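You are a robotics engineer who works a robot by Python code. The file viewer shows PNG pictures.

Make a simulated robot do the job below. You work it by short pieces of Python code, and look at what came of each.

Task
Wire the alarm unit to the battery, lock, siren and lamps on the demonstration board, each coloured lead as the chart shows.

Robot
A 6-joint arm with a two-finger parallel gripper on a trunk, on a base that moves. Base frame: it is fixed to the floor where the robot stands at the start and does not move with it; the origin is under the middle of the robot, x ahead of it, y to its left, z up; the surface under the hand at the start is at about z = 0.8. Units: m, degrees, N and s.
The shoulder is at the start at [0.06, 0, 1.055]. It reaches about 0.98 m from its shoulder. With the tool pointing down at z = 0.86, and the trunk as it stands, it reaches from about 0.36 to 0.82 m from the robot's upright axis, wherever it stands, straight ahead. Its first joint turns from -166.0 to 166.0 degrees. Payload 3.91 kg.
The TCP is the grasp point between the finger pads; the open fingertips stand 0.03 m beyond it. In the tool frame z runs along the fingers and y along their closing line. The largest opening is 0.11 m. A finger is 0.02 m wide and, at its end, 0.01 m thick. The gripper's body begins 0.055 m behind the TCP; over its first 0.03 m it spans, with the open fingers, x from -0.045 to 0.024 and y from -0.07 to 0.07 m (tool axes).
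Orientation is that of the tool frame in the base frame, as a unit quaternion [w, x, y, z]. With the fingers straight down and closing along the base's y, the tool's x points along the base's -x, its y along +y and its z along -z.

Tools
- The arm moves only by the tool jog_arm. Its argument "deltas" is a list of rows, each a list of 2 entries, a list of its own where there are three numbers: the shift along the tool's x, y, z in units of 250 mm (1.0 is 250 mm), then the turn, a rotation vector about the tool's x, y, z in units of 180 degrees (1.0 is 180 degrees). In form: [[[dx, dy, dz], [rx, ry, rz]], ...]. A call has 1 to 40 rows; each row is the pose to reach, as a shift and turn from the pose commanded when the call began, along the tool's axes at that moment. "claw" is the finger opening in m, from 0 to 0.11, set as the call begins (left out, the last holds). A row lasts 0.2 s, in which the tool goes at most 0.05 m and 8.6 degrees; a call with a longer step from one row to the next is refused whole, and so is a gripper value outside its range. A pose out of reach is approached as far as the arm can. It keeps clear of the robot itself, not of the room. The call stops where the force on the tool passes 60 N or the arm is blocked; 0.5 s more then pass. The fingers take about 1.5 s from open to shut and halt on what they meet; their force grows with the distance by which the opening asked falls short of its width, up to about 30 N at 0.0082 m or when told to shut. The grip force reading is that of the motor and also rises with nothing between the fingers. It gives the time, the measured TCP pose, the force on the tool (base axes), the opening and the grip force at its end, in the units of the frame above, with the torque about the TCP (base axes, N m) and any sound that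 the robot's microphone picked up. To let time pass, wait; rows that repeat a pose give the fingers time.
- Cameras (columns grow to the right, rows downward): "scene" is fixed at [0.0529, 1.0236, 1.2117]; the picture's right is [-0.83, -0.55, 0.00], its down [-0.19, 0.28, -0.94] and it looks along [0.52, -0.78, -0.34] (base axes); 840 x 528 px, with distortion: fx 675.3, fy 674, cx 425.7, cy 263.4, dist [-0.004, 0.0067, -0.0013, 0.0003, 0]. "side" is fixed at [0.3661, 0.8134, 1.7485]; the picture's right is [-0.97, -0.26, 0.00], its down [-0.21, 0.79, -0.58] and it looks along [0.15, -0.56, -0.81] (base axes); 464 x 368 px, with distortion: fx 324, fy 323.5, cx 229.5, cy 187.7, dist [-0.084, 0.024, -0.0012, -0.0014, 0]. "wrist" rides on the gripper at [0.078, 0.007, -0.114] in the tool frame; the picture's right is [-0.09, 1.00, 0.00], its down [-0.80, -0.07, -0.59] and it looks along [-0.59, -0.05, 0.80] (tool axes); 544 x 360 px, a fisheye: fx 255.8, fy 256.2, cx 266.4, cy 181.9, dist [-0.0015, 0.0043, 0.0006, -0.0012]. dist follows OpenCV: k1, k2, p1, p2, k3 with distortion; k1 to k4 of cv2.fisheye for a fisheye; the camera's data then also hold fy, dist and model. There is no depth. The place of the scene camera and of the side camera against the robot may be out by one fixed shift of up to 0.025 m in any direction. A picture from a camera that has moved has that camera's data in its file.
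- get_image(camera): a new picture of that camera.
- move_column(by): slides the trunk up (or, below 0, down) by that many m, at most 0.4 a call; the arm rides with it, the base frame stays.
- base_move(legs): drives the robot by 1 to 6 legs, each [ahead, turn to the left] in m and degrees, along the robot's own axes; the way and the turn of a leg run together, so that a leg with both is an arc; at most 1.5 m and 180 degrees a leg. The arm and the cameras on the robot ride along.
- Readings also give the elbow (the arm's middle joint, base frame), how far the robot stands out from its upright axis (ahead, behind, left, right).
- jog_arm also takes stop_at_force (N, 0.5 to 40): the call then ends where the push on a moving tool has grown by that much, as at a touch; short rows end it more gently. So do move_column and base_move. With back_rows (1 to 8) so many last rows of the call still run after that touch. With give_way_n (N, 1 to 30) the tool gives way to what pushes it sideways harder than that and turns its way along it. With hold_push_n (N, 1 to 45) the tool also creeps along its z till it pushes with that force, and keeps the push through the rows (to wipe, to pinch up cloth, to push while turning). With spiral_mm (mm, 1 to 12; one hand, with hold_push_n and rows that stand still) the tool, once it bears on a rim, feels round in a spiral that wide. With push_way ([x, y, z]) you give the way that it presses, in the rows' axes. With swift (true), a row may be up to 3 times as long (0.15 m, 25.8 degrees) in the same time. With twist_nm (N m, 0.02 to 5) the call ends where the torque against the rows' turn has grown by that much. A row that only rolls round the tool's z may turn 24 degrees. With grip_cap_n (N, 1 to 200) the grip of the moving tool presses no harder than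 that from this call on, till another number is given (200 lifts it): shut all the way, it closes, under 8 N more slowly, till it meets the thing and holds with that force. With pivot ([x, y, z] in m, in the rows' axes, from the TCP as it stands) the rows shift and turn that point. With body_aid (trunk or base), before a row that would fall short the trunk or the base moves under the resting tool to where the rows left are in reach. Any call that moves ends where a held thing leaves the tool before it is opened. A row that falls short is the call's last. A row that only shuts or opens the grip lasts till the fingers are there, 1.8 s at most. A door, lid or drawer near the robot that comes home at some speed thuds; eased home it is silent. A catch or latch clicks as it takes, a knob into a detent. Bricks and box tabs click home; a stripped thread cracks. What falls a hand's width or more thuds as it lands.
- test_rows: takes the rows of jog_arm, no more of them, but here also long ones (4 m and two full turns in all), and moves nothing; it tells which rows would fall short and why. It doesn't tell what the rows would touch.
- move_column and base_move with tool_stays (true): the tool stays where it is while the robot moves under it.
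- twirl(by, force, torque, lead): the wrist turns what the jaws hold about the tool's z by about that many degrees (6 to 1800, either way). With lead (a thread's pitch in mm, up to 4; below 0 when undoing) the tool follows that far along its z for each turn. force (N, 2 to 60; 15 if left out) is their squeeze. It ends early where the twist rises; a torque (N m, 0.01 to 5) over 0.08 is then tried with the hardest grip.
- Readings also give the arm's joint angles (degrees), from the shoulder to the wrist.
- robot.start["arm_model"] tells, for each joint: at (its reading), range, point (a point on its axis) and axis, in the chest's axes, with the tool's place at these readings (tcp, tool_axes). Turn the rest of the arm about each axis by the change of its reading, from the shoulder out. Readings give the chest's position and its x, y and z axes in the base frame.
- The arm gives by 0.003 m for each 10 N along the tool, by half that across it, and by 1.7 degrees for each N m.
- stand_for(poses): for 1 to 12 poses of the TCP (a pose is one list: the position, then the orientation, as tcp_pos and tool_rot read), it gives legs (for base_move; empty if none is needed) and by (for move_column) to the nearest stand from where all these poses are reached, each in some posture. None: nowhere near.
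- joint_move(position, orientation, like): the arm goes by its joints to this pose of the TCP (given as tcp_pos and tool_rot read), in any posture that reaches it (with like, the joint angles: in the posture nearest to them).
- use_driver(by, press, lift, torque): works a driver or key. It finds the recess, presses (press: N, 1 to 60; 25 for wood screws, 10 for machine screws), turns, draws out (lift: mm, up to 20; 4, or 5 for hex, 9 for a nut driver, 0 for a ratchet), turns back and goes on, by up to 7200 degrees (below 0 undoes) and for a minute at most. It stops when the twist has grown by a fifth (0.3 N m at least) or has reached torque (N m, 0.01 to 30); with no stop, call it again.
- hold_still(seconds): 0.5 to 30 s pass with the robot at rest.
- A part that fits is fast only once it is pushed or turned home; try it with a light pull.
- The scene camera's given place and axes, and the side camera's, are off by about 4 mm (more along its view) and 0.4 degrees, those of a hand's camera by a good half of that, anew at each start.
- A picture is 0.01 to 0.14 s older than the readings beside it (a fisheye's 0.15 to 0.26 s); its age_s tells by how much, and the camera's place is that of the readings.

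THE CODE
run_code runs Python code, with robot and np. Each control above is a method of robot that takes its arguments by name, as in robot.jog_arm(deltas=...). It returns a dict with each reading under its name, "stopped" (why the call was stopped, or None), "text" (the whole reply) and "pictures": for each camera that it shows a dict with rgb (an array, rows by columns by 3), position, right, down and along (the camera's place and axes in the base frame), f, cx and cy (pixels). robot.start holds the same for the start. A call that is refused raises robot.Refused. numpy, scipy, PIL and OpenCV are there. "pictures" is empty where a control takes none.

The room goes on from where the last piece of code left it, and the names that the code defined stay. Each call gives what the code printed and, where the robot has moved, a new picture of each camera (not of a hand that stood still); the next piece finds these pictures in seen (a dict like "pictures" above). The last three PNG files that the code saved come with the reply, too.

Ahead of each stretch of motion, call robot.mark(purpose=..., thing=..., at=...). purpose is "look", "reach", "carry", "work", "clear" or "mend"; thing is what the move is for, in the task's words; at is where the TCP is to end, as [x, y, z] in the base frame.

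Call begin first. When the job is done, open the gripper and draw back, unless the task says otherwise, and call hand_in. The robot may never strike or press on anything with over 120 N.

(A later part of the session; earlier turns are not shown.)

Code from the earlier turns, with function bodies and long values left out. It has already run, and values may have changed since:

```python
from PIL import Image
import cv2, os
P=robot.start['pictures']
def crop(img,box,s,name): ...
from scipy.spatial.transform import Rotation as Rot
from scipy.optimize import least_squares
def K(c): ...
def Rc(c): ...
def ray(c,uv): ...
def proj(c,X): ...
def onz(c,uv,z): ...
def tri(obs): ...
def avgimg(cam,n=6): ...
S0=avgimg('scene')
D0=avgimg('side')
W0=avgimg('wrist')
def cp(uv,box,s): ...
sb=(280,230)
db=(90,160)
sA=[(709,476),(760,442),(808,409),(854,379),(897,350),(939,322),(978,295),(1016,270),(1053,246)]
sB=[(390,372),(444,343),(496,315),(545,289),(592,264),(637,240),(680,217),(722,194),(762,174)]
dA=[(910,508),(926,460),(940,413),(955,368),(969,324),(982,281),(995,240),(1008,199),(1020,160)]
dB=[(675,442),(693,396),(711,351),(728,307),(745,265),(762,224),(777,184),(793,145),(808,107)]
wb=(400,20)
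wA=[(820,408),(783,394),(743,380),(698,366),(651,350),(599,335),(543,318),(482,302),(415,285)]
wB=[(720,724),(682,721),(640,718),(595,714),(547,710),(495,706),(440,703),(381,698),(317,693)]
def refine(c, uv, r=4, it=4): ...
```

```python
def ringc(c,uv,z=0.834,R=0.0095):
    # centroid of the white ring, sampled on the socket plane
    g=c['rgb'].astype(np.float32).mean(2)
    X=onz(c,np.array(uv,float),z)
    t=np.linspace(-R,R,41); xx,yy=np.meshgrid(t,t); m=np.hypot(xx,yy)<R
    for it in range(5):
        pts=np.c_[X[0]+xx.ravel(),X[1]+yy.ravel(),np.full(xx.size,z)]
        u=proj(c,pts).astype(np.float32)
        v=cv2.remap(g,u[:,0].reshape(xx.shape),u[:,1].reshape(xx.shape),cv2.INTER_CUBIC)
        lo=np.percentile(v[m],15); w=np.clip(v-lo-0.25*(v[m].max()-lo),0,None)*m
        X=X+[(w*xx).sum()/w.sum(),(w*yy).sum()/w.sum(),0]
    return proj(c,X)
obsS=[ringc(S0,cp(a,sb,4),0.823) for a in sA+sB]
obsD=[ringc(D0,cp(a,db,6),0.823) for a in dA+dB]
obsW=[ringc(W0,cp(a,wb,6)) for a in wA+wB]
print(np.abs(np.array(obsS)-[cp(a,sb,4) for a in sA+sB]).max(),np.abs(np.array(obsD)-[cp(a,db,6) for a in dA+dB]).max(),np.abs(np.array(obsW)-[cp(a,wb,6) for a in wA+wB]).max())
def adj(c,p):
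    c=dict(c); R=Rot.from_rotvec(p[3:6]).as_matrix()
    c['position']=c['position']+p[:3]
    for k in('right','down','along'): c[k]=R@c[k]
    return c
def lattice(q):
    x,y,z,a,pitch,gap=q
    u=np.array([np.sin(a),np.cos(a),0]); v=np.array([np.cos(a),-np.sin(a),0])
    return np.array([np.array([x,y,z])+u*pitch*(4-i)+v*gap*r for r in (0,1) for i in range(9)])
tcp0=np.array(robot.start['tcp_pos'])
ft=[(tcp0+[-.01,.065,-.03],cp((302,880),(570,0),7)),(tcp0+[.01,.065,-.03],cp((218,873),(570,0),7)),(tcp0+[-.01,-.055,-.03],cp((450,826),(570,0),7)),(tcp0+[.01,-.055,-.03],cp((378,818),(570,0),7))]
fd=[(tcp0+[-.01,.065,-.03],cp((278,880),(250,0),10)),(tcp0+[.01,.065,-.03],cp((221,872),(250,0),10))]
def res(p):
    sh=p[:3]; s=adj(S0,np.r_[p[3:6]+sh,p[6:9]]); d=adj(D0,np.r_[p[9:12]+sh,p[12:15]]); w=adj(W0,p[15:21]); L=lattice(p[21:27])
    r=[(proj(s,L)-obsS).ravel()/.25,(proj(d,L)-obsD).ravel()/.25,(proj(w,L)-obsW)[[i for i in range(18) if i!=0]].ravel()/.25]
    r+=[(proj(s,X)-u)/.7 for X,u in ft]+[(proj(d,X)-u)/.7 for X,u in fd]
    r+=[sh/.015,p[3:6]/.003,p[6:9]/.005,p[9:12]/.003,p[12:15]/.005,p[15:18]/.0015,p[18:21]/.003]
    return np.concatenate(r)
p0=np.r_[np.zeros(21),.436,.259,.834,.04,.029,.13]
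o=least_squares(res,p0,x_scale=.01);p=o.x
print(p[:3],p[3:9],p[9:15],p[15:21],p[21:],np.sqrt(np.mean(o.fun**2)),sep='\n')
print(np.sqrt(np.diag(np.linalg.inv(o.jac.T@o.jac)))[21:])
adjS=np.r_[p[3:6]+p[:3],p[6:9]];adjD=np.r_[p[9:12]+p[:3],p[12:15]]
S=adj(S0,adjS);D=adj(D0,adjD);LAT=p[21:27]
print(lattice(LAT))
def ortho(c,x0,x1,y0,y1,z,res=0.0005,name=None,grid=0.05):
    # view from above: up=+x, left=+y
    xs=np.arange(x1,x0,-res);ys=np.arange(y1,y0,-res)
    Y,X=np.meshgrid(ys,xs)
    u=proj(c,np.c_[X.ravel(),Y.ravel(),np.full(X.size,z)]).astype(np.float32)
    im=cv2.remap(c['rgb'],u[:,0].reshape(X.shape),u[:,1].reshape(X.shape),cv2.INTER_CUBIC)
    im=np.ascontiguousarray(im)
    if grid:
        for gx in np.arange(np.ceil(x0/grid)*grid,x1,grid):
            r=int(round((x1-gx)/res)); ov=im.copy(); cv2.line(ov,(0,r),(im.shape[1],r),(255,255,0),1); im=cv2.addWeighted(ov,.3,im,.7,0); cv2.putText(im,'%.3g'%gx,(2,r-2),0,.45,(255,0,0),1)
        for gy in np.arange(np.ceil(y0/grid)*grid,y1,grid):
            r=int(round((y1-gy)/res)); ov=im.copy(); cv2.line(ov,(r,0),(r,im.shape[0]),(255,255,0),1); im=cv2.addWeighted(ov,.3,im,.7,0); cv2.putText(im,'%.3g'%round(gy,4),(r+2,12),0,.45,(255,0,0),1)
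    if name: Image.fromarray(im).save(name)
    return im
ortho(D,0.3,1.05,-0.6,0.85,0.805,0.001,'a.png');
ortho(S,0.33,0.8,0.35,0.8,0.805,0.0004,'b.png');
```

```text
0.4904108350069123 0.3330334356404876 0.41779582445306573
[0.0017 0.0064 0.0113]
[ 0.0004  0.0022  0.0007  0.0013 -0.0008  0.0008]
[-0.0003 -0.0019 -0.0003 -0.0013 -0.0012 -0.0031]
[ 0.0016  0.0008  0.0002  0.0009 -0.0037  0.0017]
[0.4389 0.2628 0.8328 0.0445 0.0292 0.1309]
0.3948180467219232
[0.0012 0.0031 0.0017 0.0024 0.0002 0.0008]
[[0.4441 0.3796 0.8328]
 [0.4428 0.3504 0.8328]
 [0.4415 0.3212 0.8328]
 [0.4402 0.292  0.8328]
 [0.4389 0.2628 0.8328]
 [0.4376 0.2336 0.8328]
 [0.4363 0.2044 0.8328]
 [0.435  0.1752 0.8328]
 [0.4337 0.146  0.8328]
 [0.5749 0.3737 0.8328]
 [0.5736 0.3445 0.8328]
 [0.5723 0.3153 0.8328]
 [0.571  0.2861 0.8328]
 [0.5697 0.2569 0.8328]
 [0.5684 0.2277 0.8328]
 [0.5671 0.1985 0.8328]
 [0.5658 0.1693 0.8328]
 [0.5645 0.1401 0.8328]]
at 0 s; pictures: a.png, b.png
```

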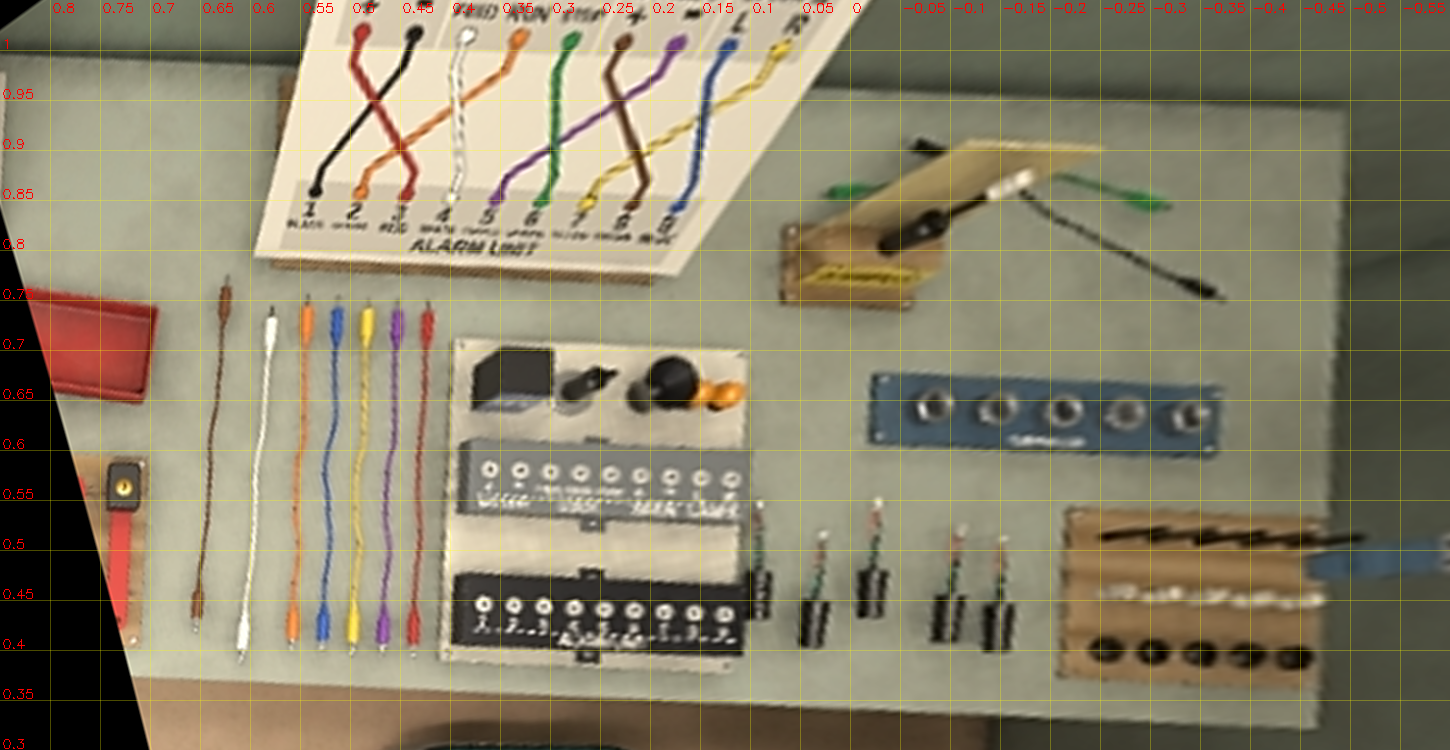

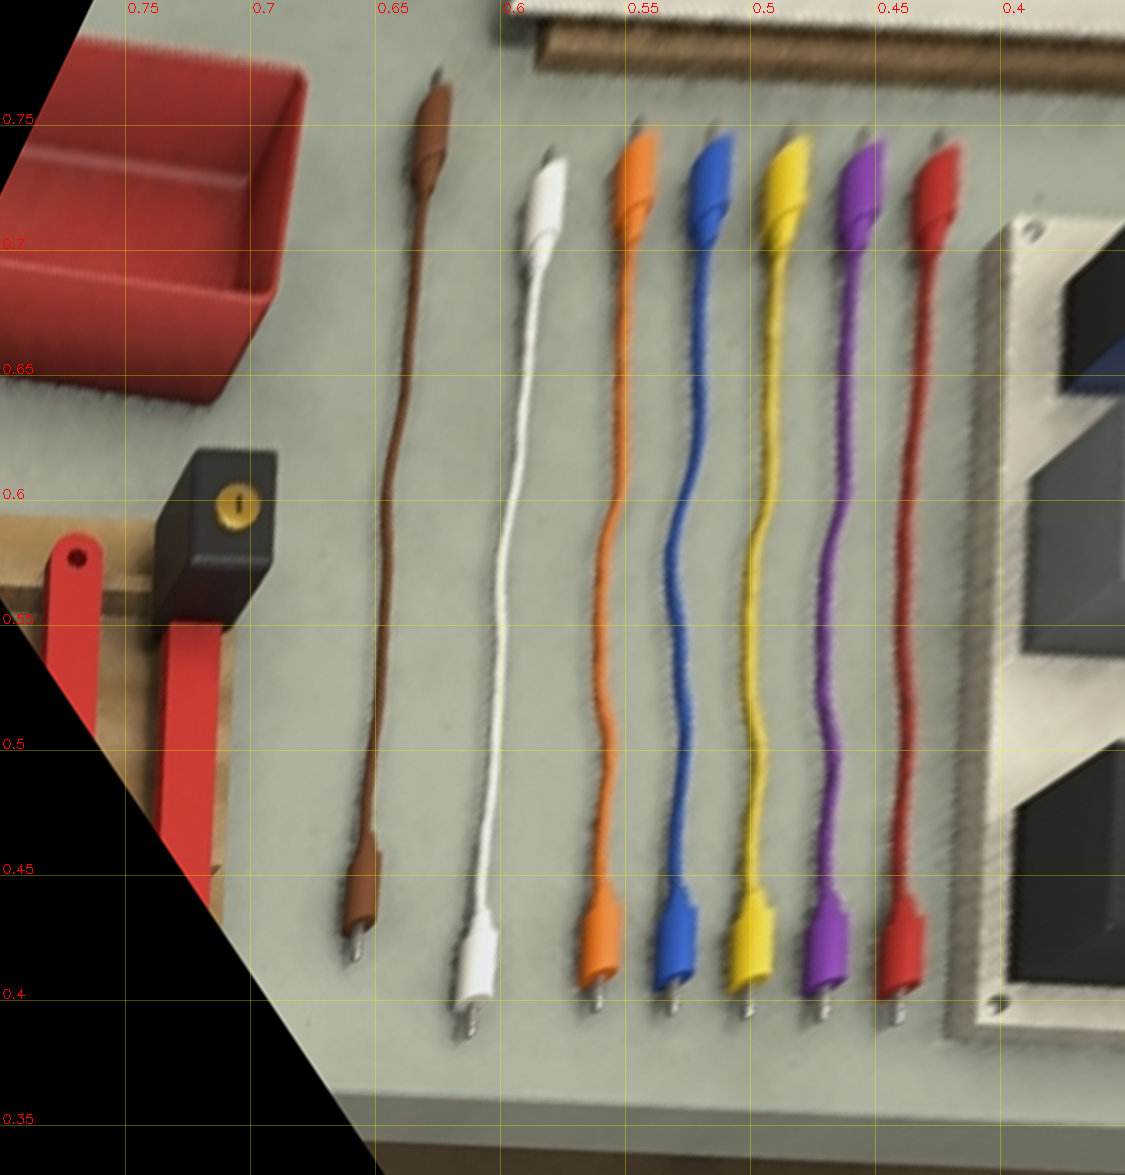

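```python
import time
cb=(110,310)
names=['red','purple','yellow','blue','orange','white','brown']
tipS=[(1436,371),(1378,416),(1318,464),(1251,516),(1182,573),(1094,695),(870,754)]
tipD=[(978,650),(955,704),(946,764),(925,818),(910,878),(910,991),(824,1070)]
for n,a,b in zip(names,tipS,tipD): print(n,*tri([(S,cp(a,cb,4)),(D,cp(b,db,6))]))
def T(a,b,sa=sb,za=4,da=db,zd=6): return tri([(S,cp(a,sa,za)),(D,cp(b,da,zd))])
print('board corner near-left top',T((808,646),(998,598)))
print('board screw',T((801,623),(987,588)), T((82,368),(447,435)),T((1192,320),(1106,176)))
print('blockA top near-left',T((788,535),(972,562)),'far-left',T((598,476),(848,523)))
print('blockB top near-left',T((443,424),(738,494)),'far-left',T((289,372),(612,464)))
print('battery top',T((232,240),(557,391)),T((140,220),(475,370)),T((322,205),(587,318)))
print('lock top',T((365,137),(582,222)))
print('siren top',T((484,140),(629,152)))
print('lamp top',T((594,120),(675,68)))
c2=(350,130);d2=(100,60)
print('sample top',T((121,120),(378,358),c2,4,d2,6),T((269,83),(455,241),c2,4,d2,6))
print('green R',T((436,307),(541,216),c2,4,d2,6),'black R',T((614,309),(668,193),c2,4,d2,6),'green L',T((108,437),(380,496),c2,4,d2,6))
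print('table corners',T((1440,388),(1250,193),c2,4,d2,6),T((478,229),(513,53),c2,4,d2,6))
crop(S0['rgb'],(690,200,840,450),4,'a.png')
crop(D0['rgb'],(270,100,464,330),5,'b.png')
crop(S0['rgb'],(370,380,480,460),12,'c.png')
```

```text
red [0.3942 0.4346 0.8005] [array([ 0.1, -0. ]), array([-0.,  0.])]
purple [0.3979 0.4643 0.7992] [array([-1.4,  0.3]), array([ 0.5, -0.2])]
yellow [0.3959 0.4977 0.8026] [array([-0.8,  0.2]), array([ 0.3, -0.1])]
blue [0.3995 0.5259 0.8005] [array([-1.2,  0.2]), array([ 0.4, -0.2])]
orange [0.4    0.5566 0.8007] [array([-1. ,  0.2]), array([ 0.3, -0.2])]
white [0.3879 0.609  0.8021] [array([-0.4,  0.1]), array([ 0.1, -0.1])]
brown [0.4186 0.6538 0.8016] [array([ 0.5, -0.1]), array([-0.1,  0.1])]
board corner near-left top (array([0.3913, 0.4058, 0.8026]), [array([ 1.4, -0.3]), array([-0.5,  0.2])])
board screw (array([0.397 , 0.4027, 0.8068]), [array([ 0.3, -0.1]), array([-0.1,  0.1])]) (array([0.7034, 0.3902, 0.8076]), [array([ 0.4, -0.1]), array([-0.2,  0.1])]) (array([0.3836, 0.1259, 0.8075]), [array([ 0.3, -0.1]), array([-0.1,  0.1])])
blockA top near-left (array([0.4054, 0.4007, 0.8329]), [array([-1.1,  0.2]), array([ 0.4, -0.2])]) far-left (array([0.4742, 0.3963, 0.8317]), [array([ 0.5, -0.1]), array([-0.2,  0.1])])
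blockB top near-left (array([0.5343, 0.396 , 0.8335]), [array([ 1. , -0.2]), array([-0.4,  0.2])]) far-left (array([0.6025, 0.3948, 0.8337]), [array([-0.4,  0.1]), array([ 0.2, -0.1])])
battery top (array([0.6357, 0.38  , 0.8701]), [array([ 1.1, -0.2]), array([-0.4,  0.3])]) (array([0.6827, 0.3766, 0.8659]), [array([ 0.6, -0.1]), array([-0.2,  0.1])]) (array([0.6355, 0.332 , 0.8673]), [array([ 0.7, -0.2]), array([-0.3,  0.2])])
lock top (array([0.6571, 0.2777, 0.8727]), [array([ 1.2, -0.3]), array([-0.5,  0.3])])
siren top (array([0.6525, 0.2103, 0.8515]), [array([ 0.1, -0. ]), array([-0.,  0.])])
lamp top (array([0.6496, 0.1345, 0.838 ]), [array([ 0.2, -0.1]), array([-0.1,  0.1])])
sample top (array([0.8118, 0.0507, 0.9772]), [array([ 0.2, -0.1]), array([-0.1,  0.1])]) (array([ 0.8044, -0.0591,  0.978 ]), [array([ 0.2, -0.1]), array([-0.1,  0.1])])
green R (array([ 0.8487, -0.2981,  0.8036]), [array([ 0.5, -0.2]), array([-0.3,  0.1])]) black R (array([ 0.7612, -0.3518,  0.8027]), [array([-0.4,  0.1]), array([ 0.2, -0.1])]) green L (array([0.8588, 0.0069, 0.8031]), [array([ 0.3, -0.1]), array([-0.1,  0.1])])
table corners (array([ 0.3237, -0.4795,  0.7947]), [array([-0.3,  0.1]), array([ 0.2, -0. ])]) (array([ 0.944 , -0.5069,  0.7956]), [array([-0.2,  0. ]), array([ 0.1, -0. ])])
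at 0 s; pictures: a.png, b.png, c.png
```

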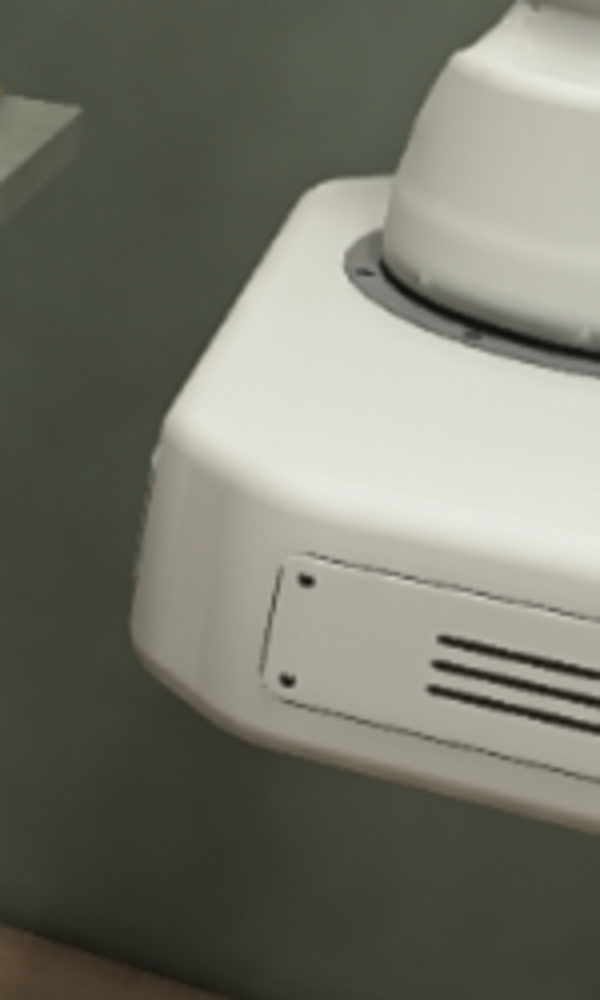

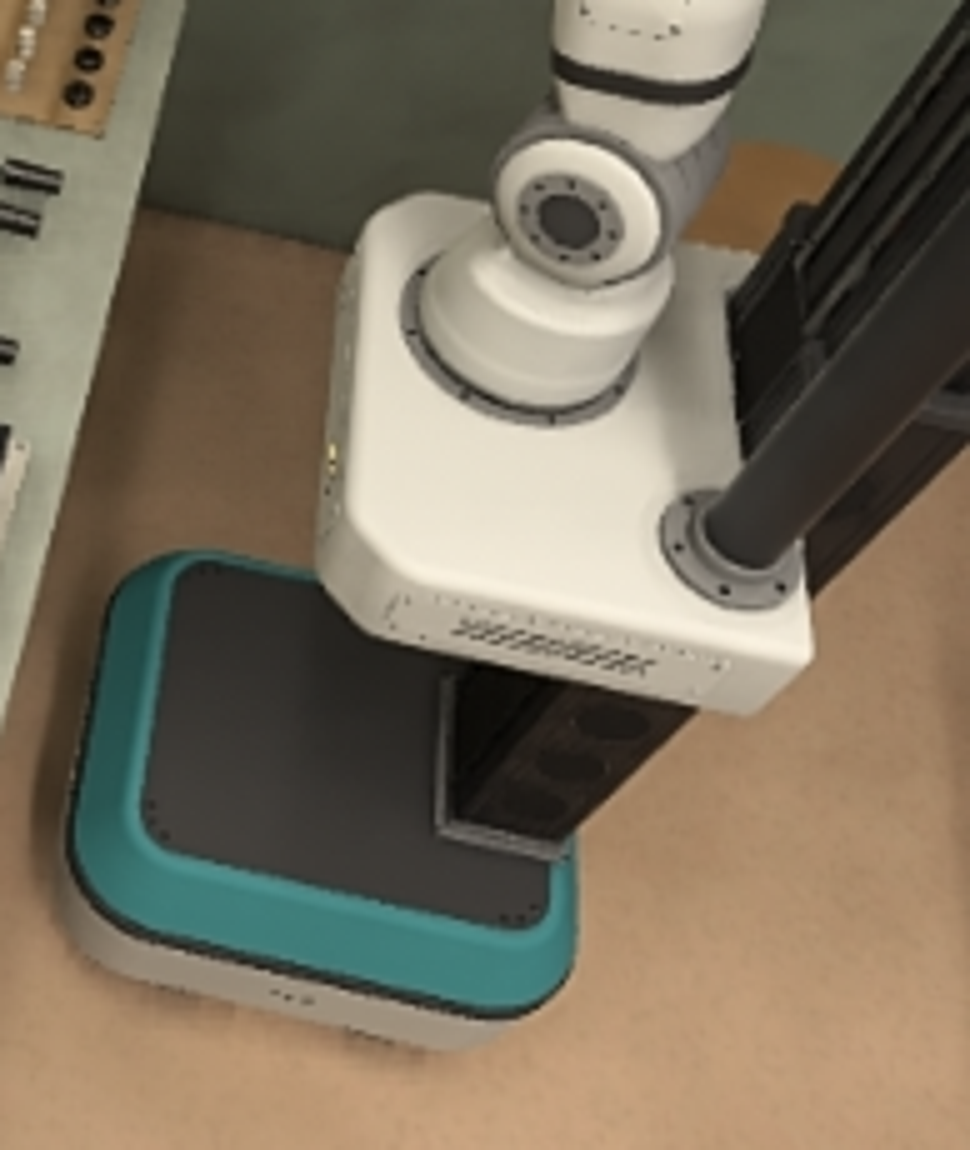

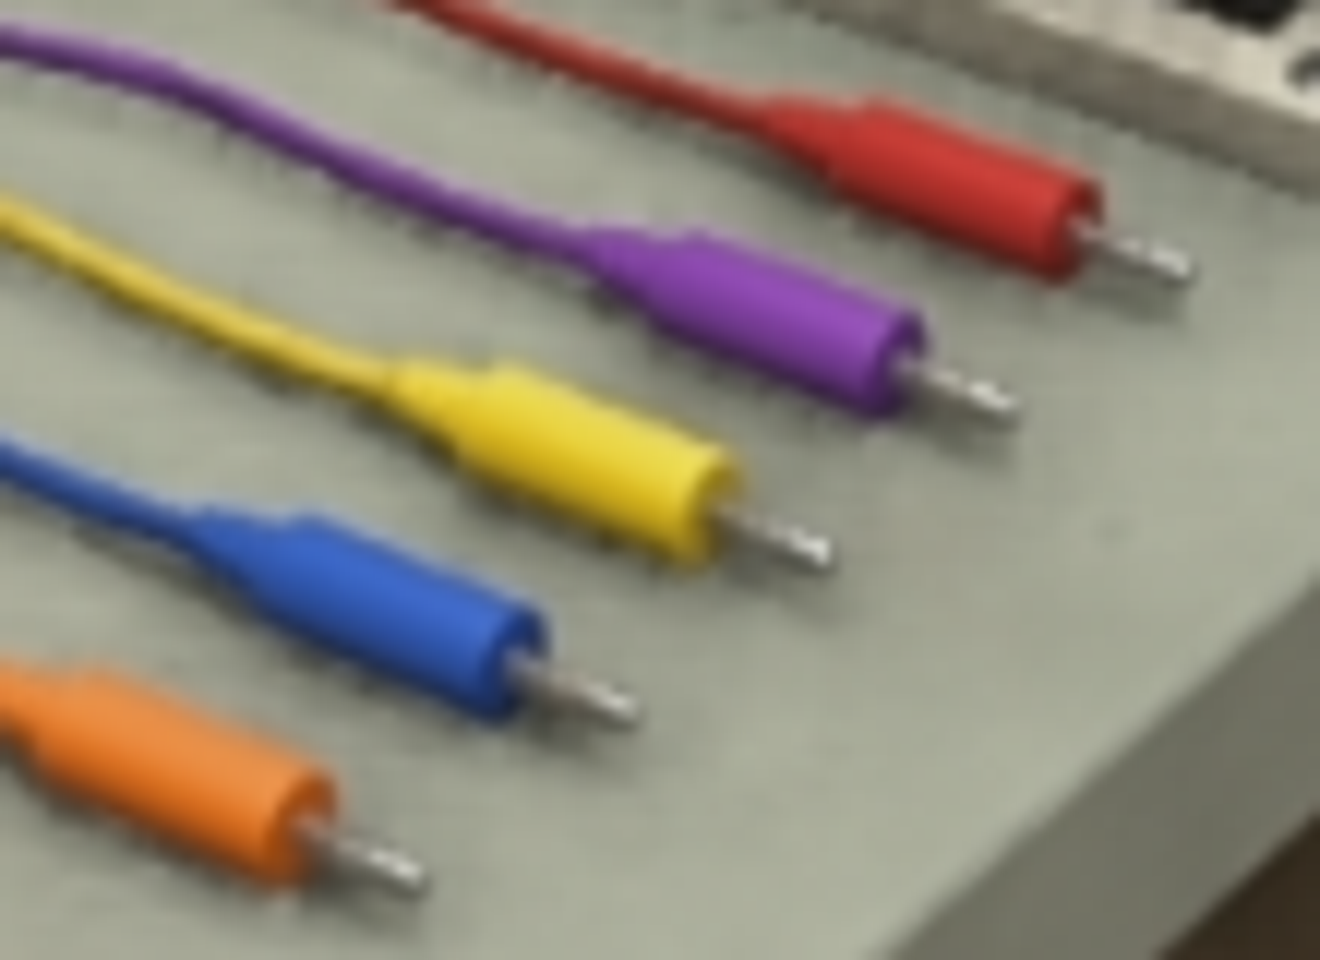

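```python
c3=(690,200);d3=(270,100)
print('plate screws',T((306,580),(399,603),c3,4,d3,5),T((287,680),(390,625),c3,4,d3,5))
for uv in [(420,578),(357,520),(372,225),(420,197),(810,662),(730,590),(735,290)]:
    print(uv,onz(D,cp(uv,d3,5),0.87))
for uv in [(70,830),(200,552),(500,1015),(578,940)]:
    print(uv,onz(D,cp(uv,d3,5),0.25))
for z in (0,0.45,0.7): print('stool',onz(D,cp((760,145),d3,5),z),onz(D,cp((720,240),d3,5),z))
print('wall foot',onz(D,cp((145,208),d3,5),0),onz(D,cp((350,250),d3,5),0))
print('leg',onz(S,(637,524),0.0),onz(S,(660,290),0.76))
AM=robot.start['arm_model']
idx=[0,1,3,4,5,6]
Q0=np.array(AM['at'])[idx];AX=np.array(AM['axis'])[idx];AX/=np.linalg.norm(AX,axis=1)[:,None];PT=np.array(AM['point'])[idx];RG=np.array(AM['range'])[idx]
R0=np.array(AM['tool_axes']).T;P0=np.array(AM['tcp'])
def fk(q,full=False):
    R=np.eye(3);t=np.zeros(3);pts=[];axs=[]
    for i in range(6):
        pts.append(R@PT[i]+t);axs.append(R@AX[i])
        Ri=Rot.from_rotvec(AX[i]*np.radians(q[i]-Q0[i])).as_matrix()
        t=R@(PT[i]-Ri@PT[i])+t;R=R@Ri
    if full: return R@P0+t,R@R0,np.array(pts),np.array(axs)
    return R@P0+t,R@R0
def ik(p,R,q,chest):
    cpos,cR=chest; p=cR.T@(np.array(p)-cpos);R=cR.T@R;q=np.array(q,float)
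    for it in range(60):
        pp,RR,pts,axs=fk(q,True)
        e=np.r_[p-pp,0.3*Rot.from_matrix(R@RR.T).as_rotvec()]
        if np.linalg.norm(e)<1e-5: break
        J=np.vstack([np.cross(axs,pp-pts).T,0.3*axs.T])
        dq=J.T@np.linalg.solve(J@J.T+1e-5*np.eye(6),e)
        m=np.abs(dq).max()
        if m>0.2:dq*=0.2/m
        q+=np.degrees(dq)
    return q,np.linalg.norm(e)
def chest_at(x,y,h,z=1.055): return np.array([x,y,z]),Rot.from_euler('z',h,degrees=True).as_matrix()
def Rpick(az,th):
    # plug pin points to azimuth az; tool leans th from straight down toward the pin; camera on top
    a=np.array([np.cos(np.radians(az)),np.sin(np.radians(az)),0]);t=np.radians(th)
    z=a*np.sin(t)+np.array([0,0,-np.cos(t)]);x=a*np.cos(t)+np.array([0,0,np.sin(t)])
    return np.array([x,np.cross(z,x),z]).T
def Rins(az,th): return Rpick(az,th-90)   # hand stands on the side az of the socket
print(Rpick(180,0))
```

```text
plate screws (array([0.1208, 0.2244, 0.8624]), [array([-3.1,  0.7]), array([ 1.1, -0.2])]) (array([0.119 , 0.2222, 0.8294]), [array([-1.2,  0.2]), array([ 0.4, -0.1])])
(420, 578) [0.1137 0.2088 0.87  ]
(357, 520) [0.1565 0.1739 0.87  ]
(372, 225) [ 0.1599 -0.0987  0.87  ]
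(420, 197) [ 0.1248 -0.1385  0.87  ]
(810, 662) [-0.1359  0.2102  0.87  ]
(730, 590) [-0.0879  0.1677  0.87  ]
(735, 290) [-0.112  -0.1046  0.87  ]
(70, 830) [0.2637 0.1651 0.25  ]
(200, 552) [ 0.1768 -0.189   0.25  ]
(500, 1015) [-0.1595  0.25    0.25  ]
(578, 940) [-0.2325  0.1591  0.25  ]
stool [-0.6492 -1.3399  0.    ] [-0.5668 -1.1059  0.    ]
stool [-0.3892 -0.7881  0.45  ] [-0.3278 -0.6139  0.45  ]
stool [-0.2447 -0.4815  0.7   ] [-0.1951 -0.3405  0.7   ]
wall foot [ 0.2929 -0.9409  0.    ] [-0.0134 -0.9352  0.    ]
leg [ 0.3808 -0.429   0.    ] [ 0.3306 -0.1413  0.76  ]
[[-1.  0.  0.]
 [ 0.  1.  0.]
 [ 0.  0. -1.]]
at 0 s; pictures: none, as the robot has not moved
```

```python
from scipy.interpolate import PchipInterpolator
L=lattice(LAT);SA={i+1:L[i] for i in range(9)};SB={i+1:L[9+i] for i in range(9)}
def chain(wps,chest,q,n=12,show=True):
    out=[]
    for a,b in zip(wps[:-1],wps[1:]):
        a=np.array(a,float);b=np.array(b,float);qs=[];em=0
        for t in np.linspace(0,1,n+1)[1:]:
            w=a+(b-a)*t;q,e=ik(w[:3],Rpick(w[3],w[4]),q,chest);qs.append(q);em=max(em,e)
        qs=np.array(qs)
        bad=((qs<RG[:,0]+2)|(qs>RG[:,1]-2)).any(0)
        if show: print(np.round(b,3),np.round(q),'minJ5',round(np.abs(qs[:,4]).min()),'ERR' if em>1e-3 else '',np.where(bad)[0]+1 if bad.any() else '')
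    return q
def tcpins(s,az,th=45): return np.r_[s+[0,0,0.018]-Rins(az,th)[:,2]*0.025,az,th-90]
for sy in (0.40,0.48):
    ch=chest_at(0.08,sy-0.06,87.5)
    print('shoulder y',sy)
    q,e=ik([0.45,0.53,0.95],Rpick(180,45),[80,20,100,0,60,0],ch)
    wps=[[0.45,0.53,0.95,180,45],[0.44,0.655,0.825,180,45],[0.44,0.53,0.825,180,45],[0.55,0.45,1.14,150,10],[0.50,0.38,1.12,130,-10],tcpins(SA[9],135),[0.42,0.25,1.0,110,-20],[0.5,0.33,0.83,75,45],[0.5,0.3,0.98,80,10],tcpins(SB[8],90),[0.5,0.3,0.98,80,10],[0.5,0.58,0.83,75,45],[0.52,0.4,1.0,50,10],tcpins(SB[7],10),tcpins(SB[4],10),tcpins(SB[2],10),[0.5,0.45,1.1,120,0],tcpins(SA[1],135),tcpins(SA[1],110)]
    chain(wps,ch,q)
```

```text
shoulder y 0.4
[  0.44    0.655   0.825 180.     45.   ] [61. 53. 96. 19. 74. 14.] minJ5 74  
[  0.44    0.53    0.825 180.     45.   ] [ 73.  49. 106.  11.  70.   7.] minJ5 70  
[  0.55   0.45   1.14 150.    10.  ] [84. 15. 95.  6. 78. 32.] minJ5 70  
[  0.5    0.38   1.12 130.   -10.  ] [ 86.   1. 115.  -9.  57.  56.] minJ5 57  
[  0.421   0.158   0.868 135.    -45.   ] [ 118.   30.  149. -165.   44.  180.] minJ5 17  [3 4 6]
[  0.42   0.25   1.   110.   -20.  ] [103.   3. 137. -32.  32.  81.] minJ5 19  [3 6]
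[ 0.5   0.33  0.83 75.   45.  ] [116.  43. 122.  63.  50.  19.] minJ5 33  
[ 0.5   0.3   0.98 80.   10.  ] [106.  17. 120.  14.  45.  72.] minJ5 43  
[  0.566   0.187   0.868  90.    -45.   ] [ 96.  41. 113. -73.  47. 144.] minJ5 38  
[ 0.5   0.3   0.98 80.   10.  ] [106.  17. 120.  14.  45.  72.] minJ5 38  
[ 0.5   0.58  0.83 75.   45.  ] [ 81.  40. 131. 102.  42.  12.] minJ5 35  
[ 0.52  0.4   1.   50.   10.  ] [ 91.  13. 122.  13.  40. 117.] minJ5 27  
[  0.584   0.202   0.868  10.    -45.   ] [103.  59.  72. -17.  91. 161.] minJ5 41  
[  0.588   0.289   0.868  10.    -45.   ] [ 95.  58.  75. -12.  91. 167.] minJ5 91  
[  0.591   0.348   0.868  10.    -45.   ] [ 90.  57.  76.  -9.  91. 171.] minJ5 91  [6]
[  0.5    0.45   1.1  120.     0.  ] [ 81.   6. 113.  -0.  61.  67.] minJ5 55  
[  0.432   0.392   0.868 135.    -45.   ] [  66.   30.  151. -115.   45.  181.] minJ5 30  [3 6]
[  0.438   0.396   0.868 110.    -45.   ] [ 64.  32. 140. -79.  46. 169.] minJ5 44  [3 6]
shoulder y 0.48
[  0.44    0.655   0.825 180.     45.   ] [ 68.  50. 103.  14.  71.   9.] minJ5 71  
[  0.44    0.53    0.825 180.     45.   ] [ 82.  48. 108.   4.  68.   2.] minJ5 68  
[  0.55   0.45   1.14 150.    10.  ] [93. 15. 95.  4. 79. 23.] minJ5 69  
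[  0.5    0.38   1.12 130.   -10.  ] [ 98.   2. 114.  -8.  56.  43.] minJ5 56  
[  0.421   0.158   0.868 135.    -45.   ] [ 130.   32.  142. -178.   38.  180.] minJ5 10  [4 6]
[  0.42   0.25   1.   110.   -20.  ] [115.   7. 133. -29.  29.  66.] minJ5 14  [4 6]
[ 0.5   0.33  0.83 75.   45.  ] [125.  46. 114.  53.  55.  23.] minJ5 31  
[ 0.5   0.3   0.98 80.   10.  ] [115.  20. 114.  13.  49.  64.] minJ5 48  
[  0.566   0.187   0.868  90.    -45.   ] [105.  43. 109. -78.  44. 140.] minJ5 37  
[ 0.5   0.3   0.98 80.   10.  ] [115.  20. 114.  13.  49.  64.] minJ5 37  
[ 0.5   0.58  0.83 75.   45.  ] [ 93.  40. 131.  90.  44.  12.] minJ5 39  
[ 0.52  0.4   1.   50.   10.  ] [102.  14. 120.  13.  42. 106.] minJ5 32  
[  0.584   0.202   0.868  10.    -45.   ] [109.  63.  64. -22.  94. 155.] minJ5 43  
[  0.588   0.289   0.868  10.    -45.   ] [102.  60.  71. -17.  92. 162.] minJ5 92  
[  0.591   0.348   0.868  10.    -45.   ] [ 97.  58.  74. -14.  91. 166.] minJ5 91  
[  0.5    0.45   1.1  120.     0.  ] [ 92.   5. 113.  -0.  61.  56.] minJ5 53  
[  0.432   0.392   0.868 135.    -45.   ] [  84.   29.  154. -134.   47.  183.] minJ5 24  [3 6]
[  0.438   0.396   0.868 110.    -45.   ] [ 78.  31. 144. -95.  44. 173.] minJ5 44  [3 6]
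at 0 s; pictures: none, as the robot has not moved
```

```python
def sols(w,ch):
    out=[]
    for j4 in (-120,-40,40,120):
      for j5 in (50,-50):
        for j6 in (-100,100):
            q,e=ik(w[:3],Rpick(w[3],w[4]),[90,30,110,j4,j5,j6],ch)
            q=(q+180)%360-180
            if e<1e-4 and ((q>RG[:,0]+3)&(q<RG[:,1]-3)).all() and not any(np.abs(q-o).max()<1 for o in out): out.append(q)
    return out
for sx,sy in ((0.02,0.39),(0.02,0.47)):
    ch=chest_at(sx,sy-0.06,90);print(sx,sy)
    for nm,s,azs in (('A9',SA[9],(90,110,130,180)),('A5',SA[5],(90,110,130,180)),('A1',SA[1],(90,110,130,180)),('B9',SB[9],(-60,0,20)),('B7',SB[7],(0,20)),('B2',SB[2],(0,20)),('B1',SB[1],(90,60))):
        for az in azs: print(nm,az,[np.round(q).astype(int).tolist() for q in sols(tcpins(s,az),ch)])
```

```text
0.02 0.39
A9 90 [[101, 37, 125, -82, 44, 154], [101, 37, 125, 98, -44, -26]]
A9 110 [[104, 34, 134, -112, 39, 164], [104, 34, 134, 68, -39, -16]]
A9 130 [[111, 32, 140, 33, -38, -6]]
A9 180 [[134, 33, 137, 127, 38, -169], [134, 33, 137, -53, -38, 11]]
A5 90 [[85, 37, 125, -69, 49, 156], [85, 37, 125, 111, -49, -24]]
A5 110 [[86, 33, 135, -94, 43, 163], [86, 33, 135, 86, -43, -17]]
A5 130 [[90, 31, 143, 54, -41, -7]]
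A5 180 []
A1 90 [[70, 39, 120, -54, 55, 155], [70, 39, 120, 126, -55, -25]]
A1 110 [[69, 35, 130, -74, 47, 159], [69, 35, 130, 106, -47, -21]]
A1 130 [[70, 32, 139, -101, 43, 168], [70, 32, 139, 79, -43, -12]]
A1 180 []
B9 -60 [[122, 71, 46, 20, 104, -154], [122, 71, 46, -160, -104, 26]]
B9 0 [[109, 74, 39, -14, 109, 161]]
B9 20 [[106, 68, 52, -25, 98, 150], [106, 68, 52, 155, -98, -30]]
B7 0 [[105, 71, 47, -11, 106, 166]]
B7 20 [[101, 66, 57, -22, 97, 154], [101, 66, 57, 158, -97, -26]]
B2 0 []
B2 20 [[89, 65, 59, -14, 99, 164]]
B1 90 [[75, 49, 95, -51, 62, 140], [75, 49, 95, 129, -62, -40]]
B1 60 [[79, 57, 77, -33, 81, 147], [79, 57, 77, 147, -81, -33]]
0.02 0.47
A9 90 [[111, 38, 121, -89, 41, 150], [111, 38, 121, 91, -41, -30]]
A9 110 [[116, 35, 129, -121, 35, 161], [116, 35, 129, 59, -35, -19]]
A9 130 [[123, 34, 134, 22, -34, -6]]
A9 180 [[142, 36, 127, 110, 37, -157], [142, 36, 127, -70, -37, 23]]
A5 90 [[96, 37, 125, -78, 46, 154], [96, 37, 125, 102, -46, -26]]
A5 110 [[99, 34, 134, -106, 40, 164], [99, 34, 134, 74, -40, -16]]
A5 130 [[105, 32, 141, 40, -39, -6]]
A5 180 [[129, 32, 141, -45, -39, 8]]
A1 90 [[80, 37, 123, -64, 51, 155], [80, 37, 123, 116, -51, -25]]
A1 110 [[80, 34, 133, -87, 44, 162], [80, 34, 133, 93, -44, -18]]
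A1 130 [[84, 31, 142, 62, -42, -8]]
A1 180 []
B9 -60 []
B9 0 []
B9 20 [[111, 74, 39, -29, 102, 142], [111, 74, 39, 151, -102, -38]]
B7 0 []
B7 20 [[107, 70, 48, -26, 99, 147], [107, 70, 48, 154, -99, -33]]
B2 0 []
B2 20 [[96, 66, 58, -18, 98, 159]]
B1 90 [[83, 47, 98, -56, 57, 139], [83, 47, 98, 124, -57, -41]]
B1 60 [[86, 56, 80, -37, 77, 143], [86, 56, 80, 143, -77, -37]]
at 0 s; pictures: none, as the robot has not moved
```

```python
ST={'r':robot.start}
def quatR(q): return Rot.from_quat([q[1],q[2],q[3],q[0]]).as_matrix()
def pose(r=None):
    r=r or ST['r']; return np.array(r['tcp_pos'],float),quatR(r['tool_rot'])
def chestnow():
    r=ST['r']; return np.array(r['chest position'],float),np.array(r['chest axes'],float).T
def qnow(): return np.array(ST['r']['joint angles'],float)[idx]
def params(R,azref=None):
    y=R[:,1]; az=np.degrees(np.arctan2(y[1],y[0]))+90
    ref=110 if azref is None else azref
    az=(az-ref+180)%360-180+ref
    a=np.array([np.cos(np.radians(az)),np.sin(np.radians(az)),0])
    return az,np.degrees(np.arctan2(R[:,2]@a,-R[2,2]))
def show(r):
    p,R=pose(r)
    print('t',r['time_s'],'stop',r['stopped'],'tcp',p,'az,th',np.round(params(R),1),'F',r['contact_force'],'M',r['wrist_torque'],'open',r['opening'],r['finger_force'],'q',np.array(r['joint angles'])[idx])
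    for l in r['text'].split('\n'):
        if not l.startswith(('time_s','tcp_pos','tool_rot','contact_force','wrist_torque','opening','finger_force','joint angles','elbow','trunk travel','robot x','stands out','chest')): print('   >',l)
def plan(wps,v=0.032,w=7.0,acc=4,endR=None):
    # smooth path through waypoints [x,y,z,az,th] from the present pose -> list of (p,R)
    p,R=pose(); az,th=params(R,wps[0][3]); d0=Rot.from_matrix(Rpick(az,th).T@R).as_rotvec()
    W=np.array([np.r_[p,az,th]]+[np.array(x,float) for x in wps])
    def cost(A): 
        d=np.diff(A,axis=0); return np.maximum(np.linalg.norm(d[:,:3],axis=1)/v,np.hypot(d[:,3],d[:,4])/w)+1e-9
    s=np.r_[0,np.cumsum(cost(W))]
    f=PchipInterpolator(s,W); u=np.linspace(0,s[-1],800); c=np.r_[0,np.cumsum(cost(f(u)))]
    n=max(1,int(np.ceil(c[-1]+min(acc,2*np.sqrt(c[-1]*acc)-c[-1] if c[-1]<acc else acc))))
    t=(np.arange(n)+.5); vel=np.minimum(1,np.minimum(t,n-t)/max(acc,1e-6)); vel=np.sin(vel*np.pi/2)
    cc=np.cumsum(vel)/vel.sum()
    A=f(np.interp(cc*c[-1],c,u))
    d1=np.zeros(3) if endR is None else Rot.from_matrix(Rpick(W[-1,3],W[-1,4]).T@endR).as_rotvec()
    return [(a[:3],Rpick(a[3],a[4])@Rot.from_rotvec(d0*(1-k)+d1*k).as_matrix()) for a,k in zip(A,cc)]
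def torows(path):
    p,R=pose()
    return [[(R.T@(pp-p)/0.25).tolist(),(Rot.from_matrix(R.T@RR).as_rotvec()/np.pi).tolist()] for pp,RR in path]
def check(path,verbose=True):
    q=qnow();ch=chestnow();qs=[q];em=0
    for pp,RR in path:
        q,e=ik(pp,RR,q,ch);qs.append(q);em=max(em,e)
    qs=np.array(qs);bad=((qs<RG[:,0]+1)|(qs>RG[:,1]-1)).any(0)
    ok=em<1e-3 and not bad.any()
    if verbose or not ok: print('rows',len(path),'end q',np.round(q),'min|J5|',np.abs(qs[:,4]).min().round(),'max dq',np.abs(np.diff(qs,axis=0)).max(0).round(),'bad',np.where(bad)[0]+1,'err',round(em,4))
    return ok
def run(path,**kw):
    r=robot.jog_arm(deltas=torows(path),**kw);ST['r']=r;show(r);return r
def go(wps,v=0.032,w=7.0,acc=4,endR=None,**kw):
    path=plan(wps,v,w,acc,endR)
    assert check(path) and len(path)<=40
    return run(path,**kw)
VIEWS=[]
def snap(tag,n=4,cams=('wrist','scene','side')):
    o={'tag':tag,'pose':pose()}
    for k in cams:
        robot.get_image(camera=k); o[k]=avgimg(k,n)
    VIEWS.append(o);return o
VIEWS.append({'tag':'start','pose':pose(),'wrist':W0,'scene':S0,'side':D0})
robot.mark(purpose='reach',thing='blue lead',at=[0.56,0.25,1.0])
r=go([[0.56,0.25,1.0,180,15]],claw=0.02)
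V=snap('over board')
crop(V['wrist']['rgb'],(0,0,544,360),2.5,'a.png')
```

```text
rows 19 end q [-24.  37.  84.   6.  73.  22.] min|J5| 58.0 max dq [4. 3. 4. 1. 2. 4.] bad [] err 0.0
t 4.2 stop None tcp [0.5593 0.2503 0.9987] az,th [180.   15.1] F [-0.3, 0.1, -0.3] M [0.0, 0.03, 0.04] open 0.0195 0.1 q [-24.4  36.6  84.    6.4  73.1  21.8]
   > joints allow a turn about the tool's z of: [150.0, -190.0]
at 4 s; pictures: scene, wrist, side, a.png
```

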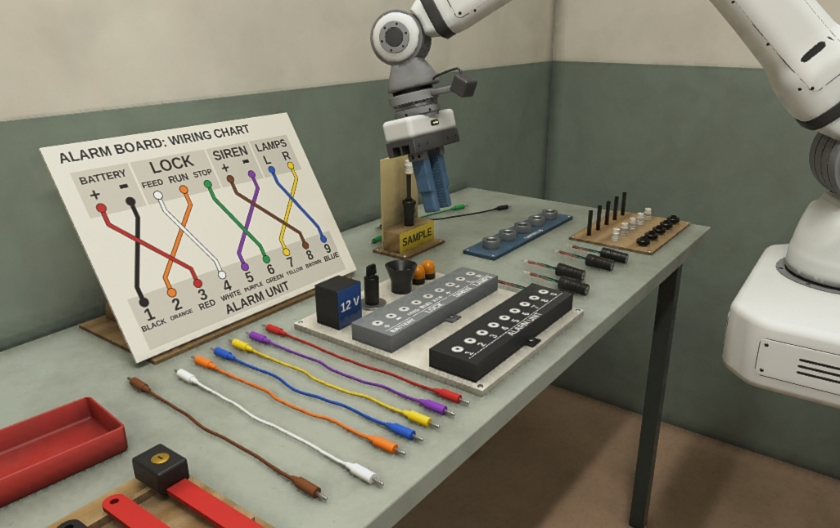

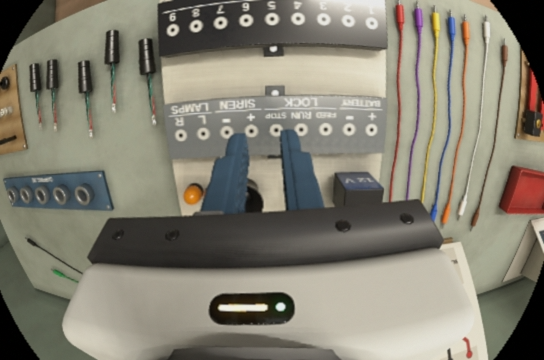

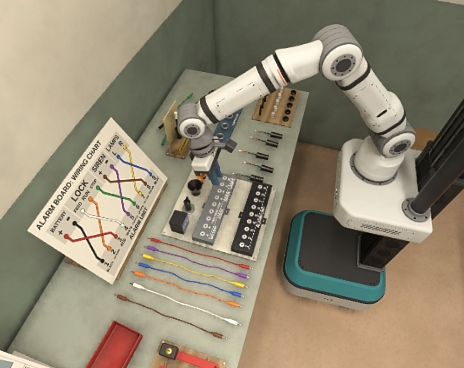

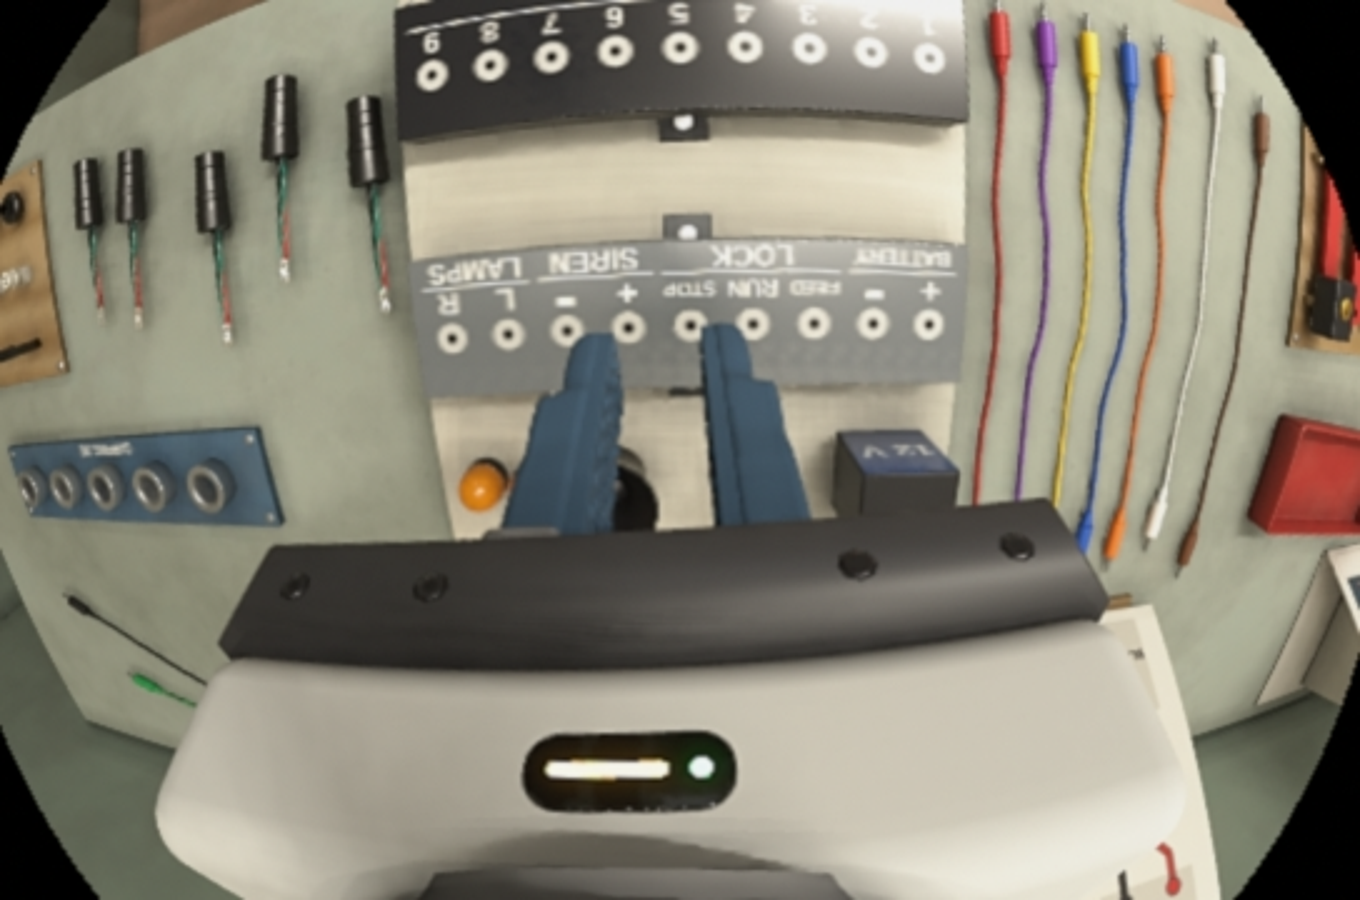

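```python
robot.mark(purpose='reach',thing='blue lead',at=[0.56,0.25,1.0])
r=robot.base_move(legs=[[0.14,99.5],[0.25,0]],tool_stays=True);ST['r']=r;print(r['text'])
V2=snap('after base')
crop(V2['wrist']['rgb'],(170,110,360,230),7,'a.png')
crop(V2['scene']['rgb'],(360,50,490,220),6,'b.png')
```

```text
time_s: 24.3
tcp_pos: [0.5598, 0.2433, 0.9995]
tool_rot: [-0.133, 0.004, 0.991, 0.001]
contact_force: [0.0, 0.1, 0.3]
wrist_torque: [0.0, -0.03, -0.01]
opening: 0.0195
finger_force: 0.1
joint angles: [115.8, 32.8, 0.0, 90.9, -4.2, 71.1, -13.4]
elbow: [0.2978, 0.3342, 1.3734]
trunk travel left (down, up): [-0.48, 0.13]
robot x, y, heading: [0.0697, 0.3407, 100.0]
stands out: [0.26, 0.26, 0.263, 0.58]
chest position: [0.0678, 0.3405, 1.0547]
chest axes: [[-0.1732, 0.9849, 0.0001], [-0.9849, -0.1732, 0.0], [0.0, -0.0001, 1.0]]
at 24 s; pictures: scene, wrist, side, a.png, b.png
```

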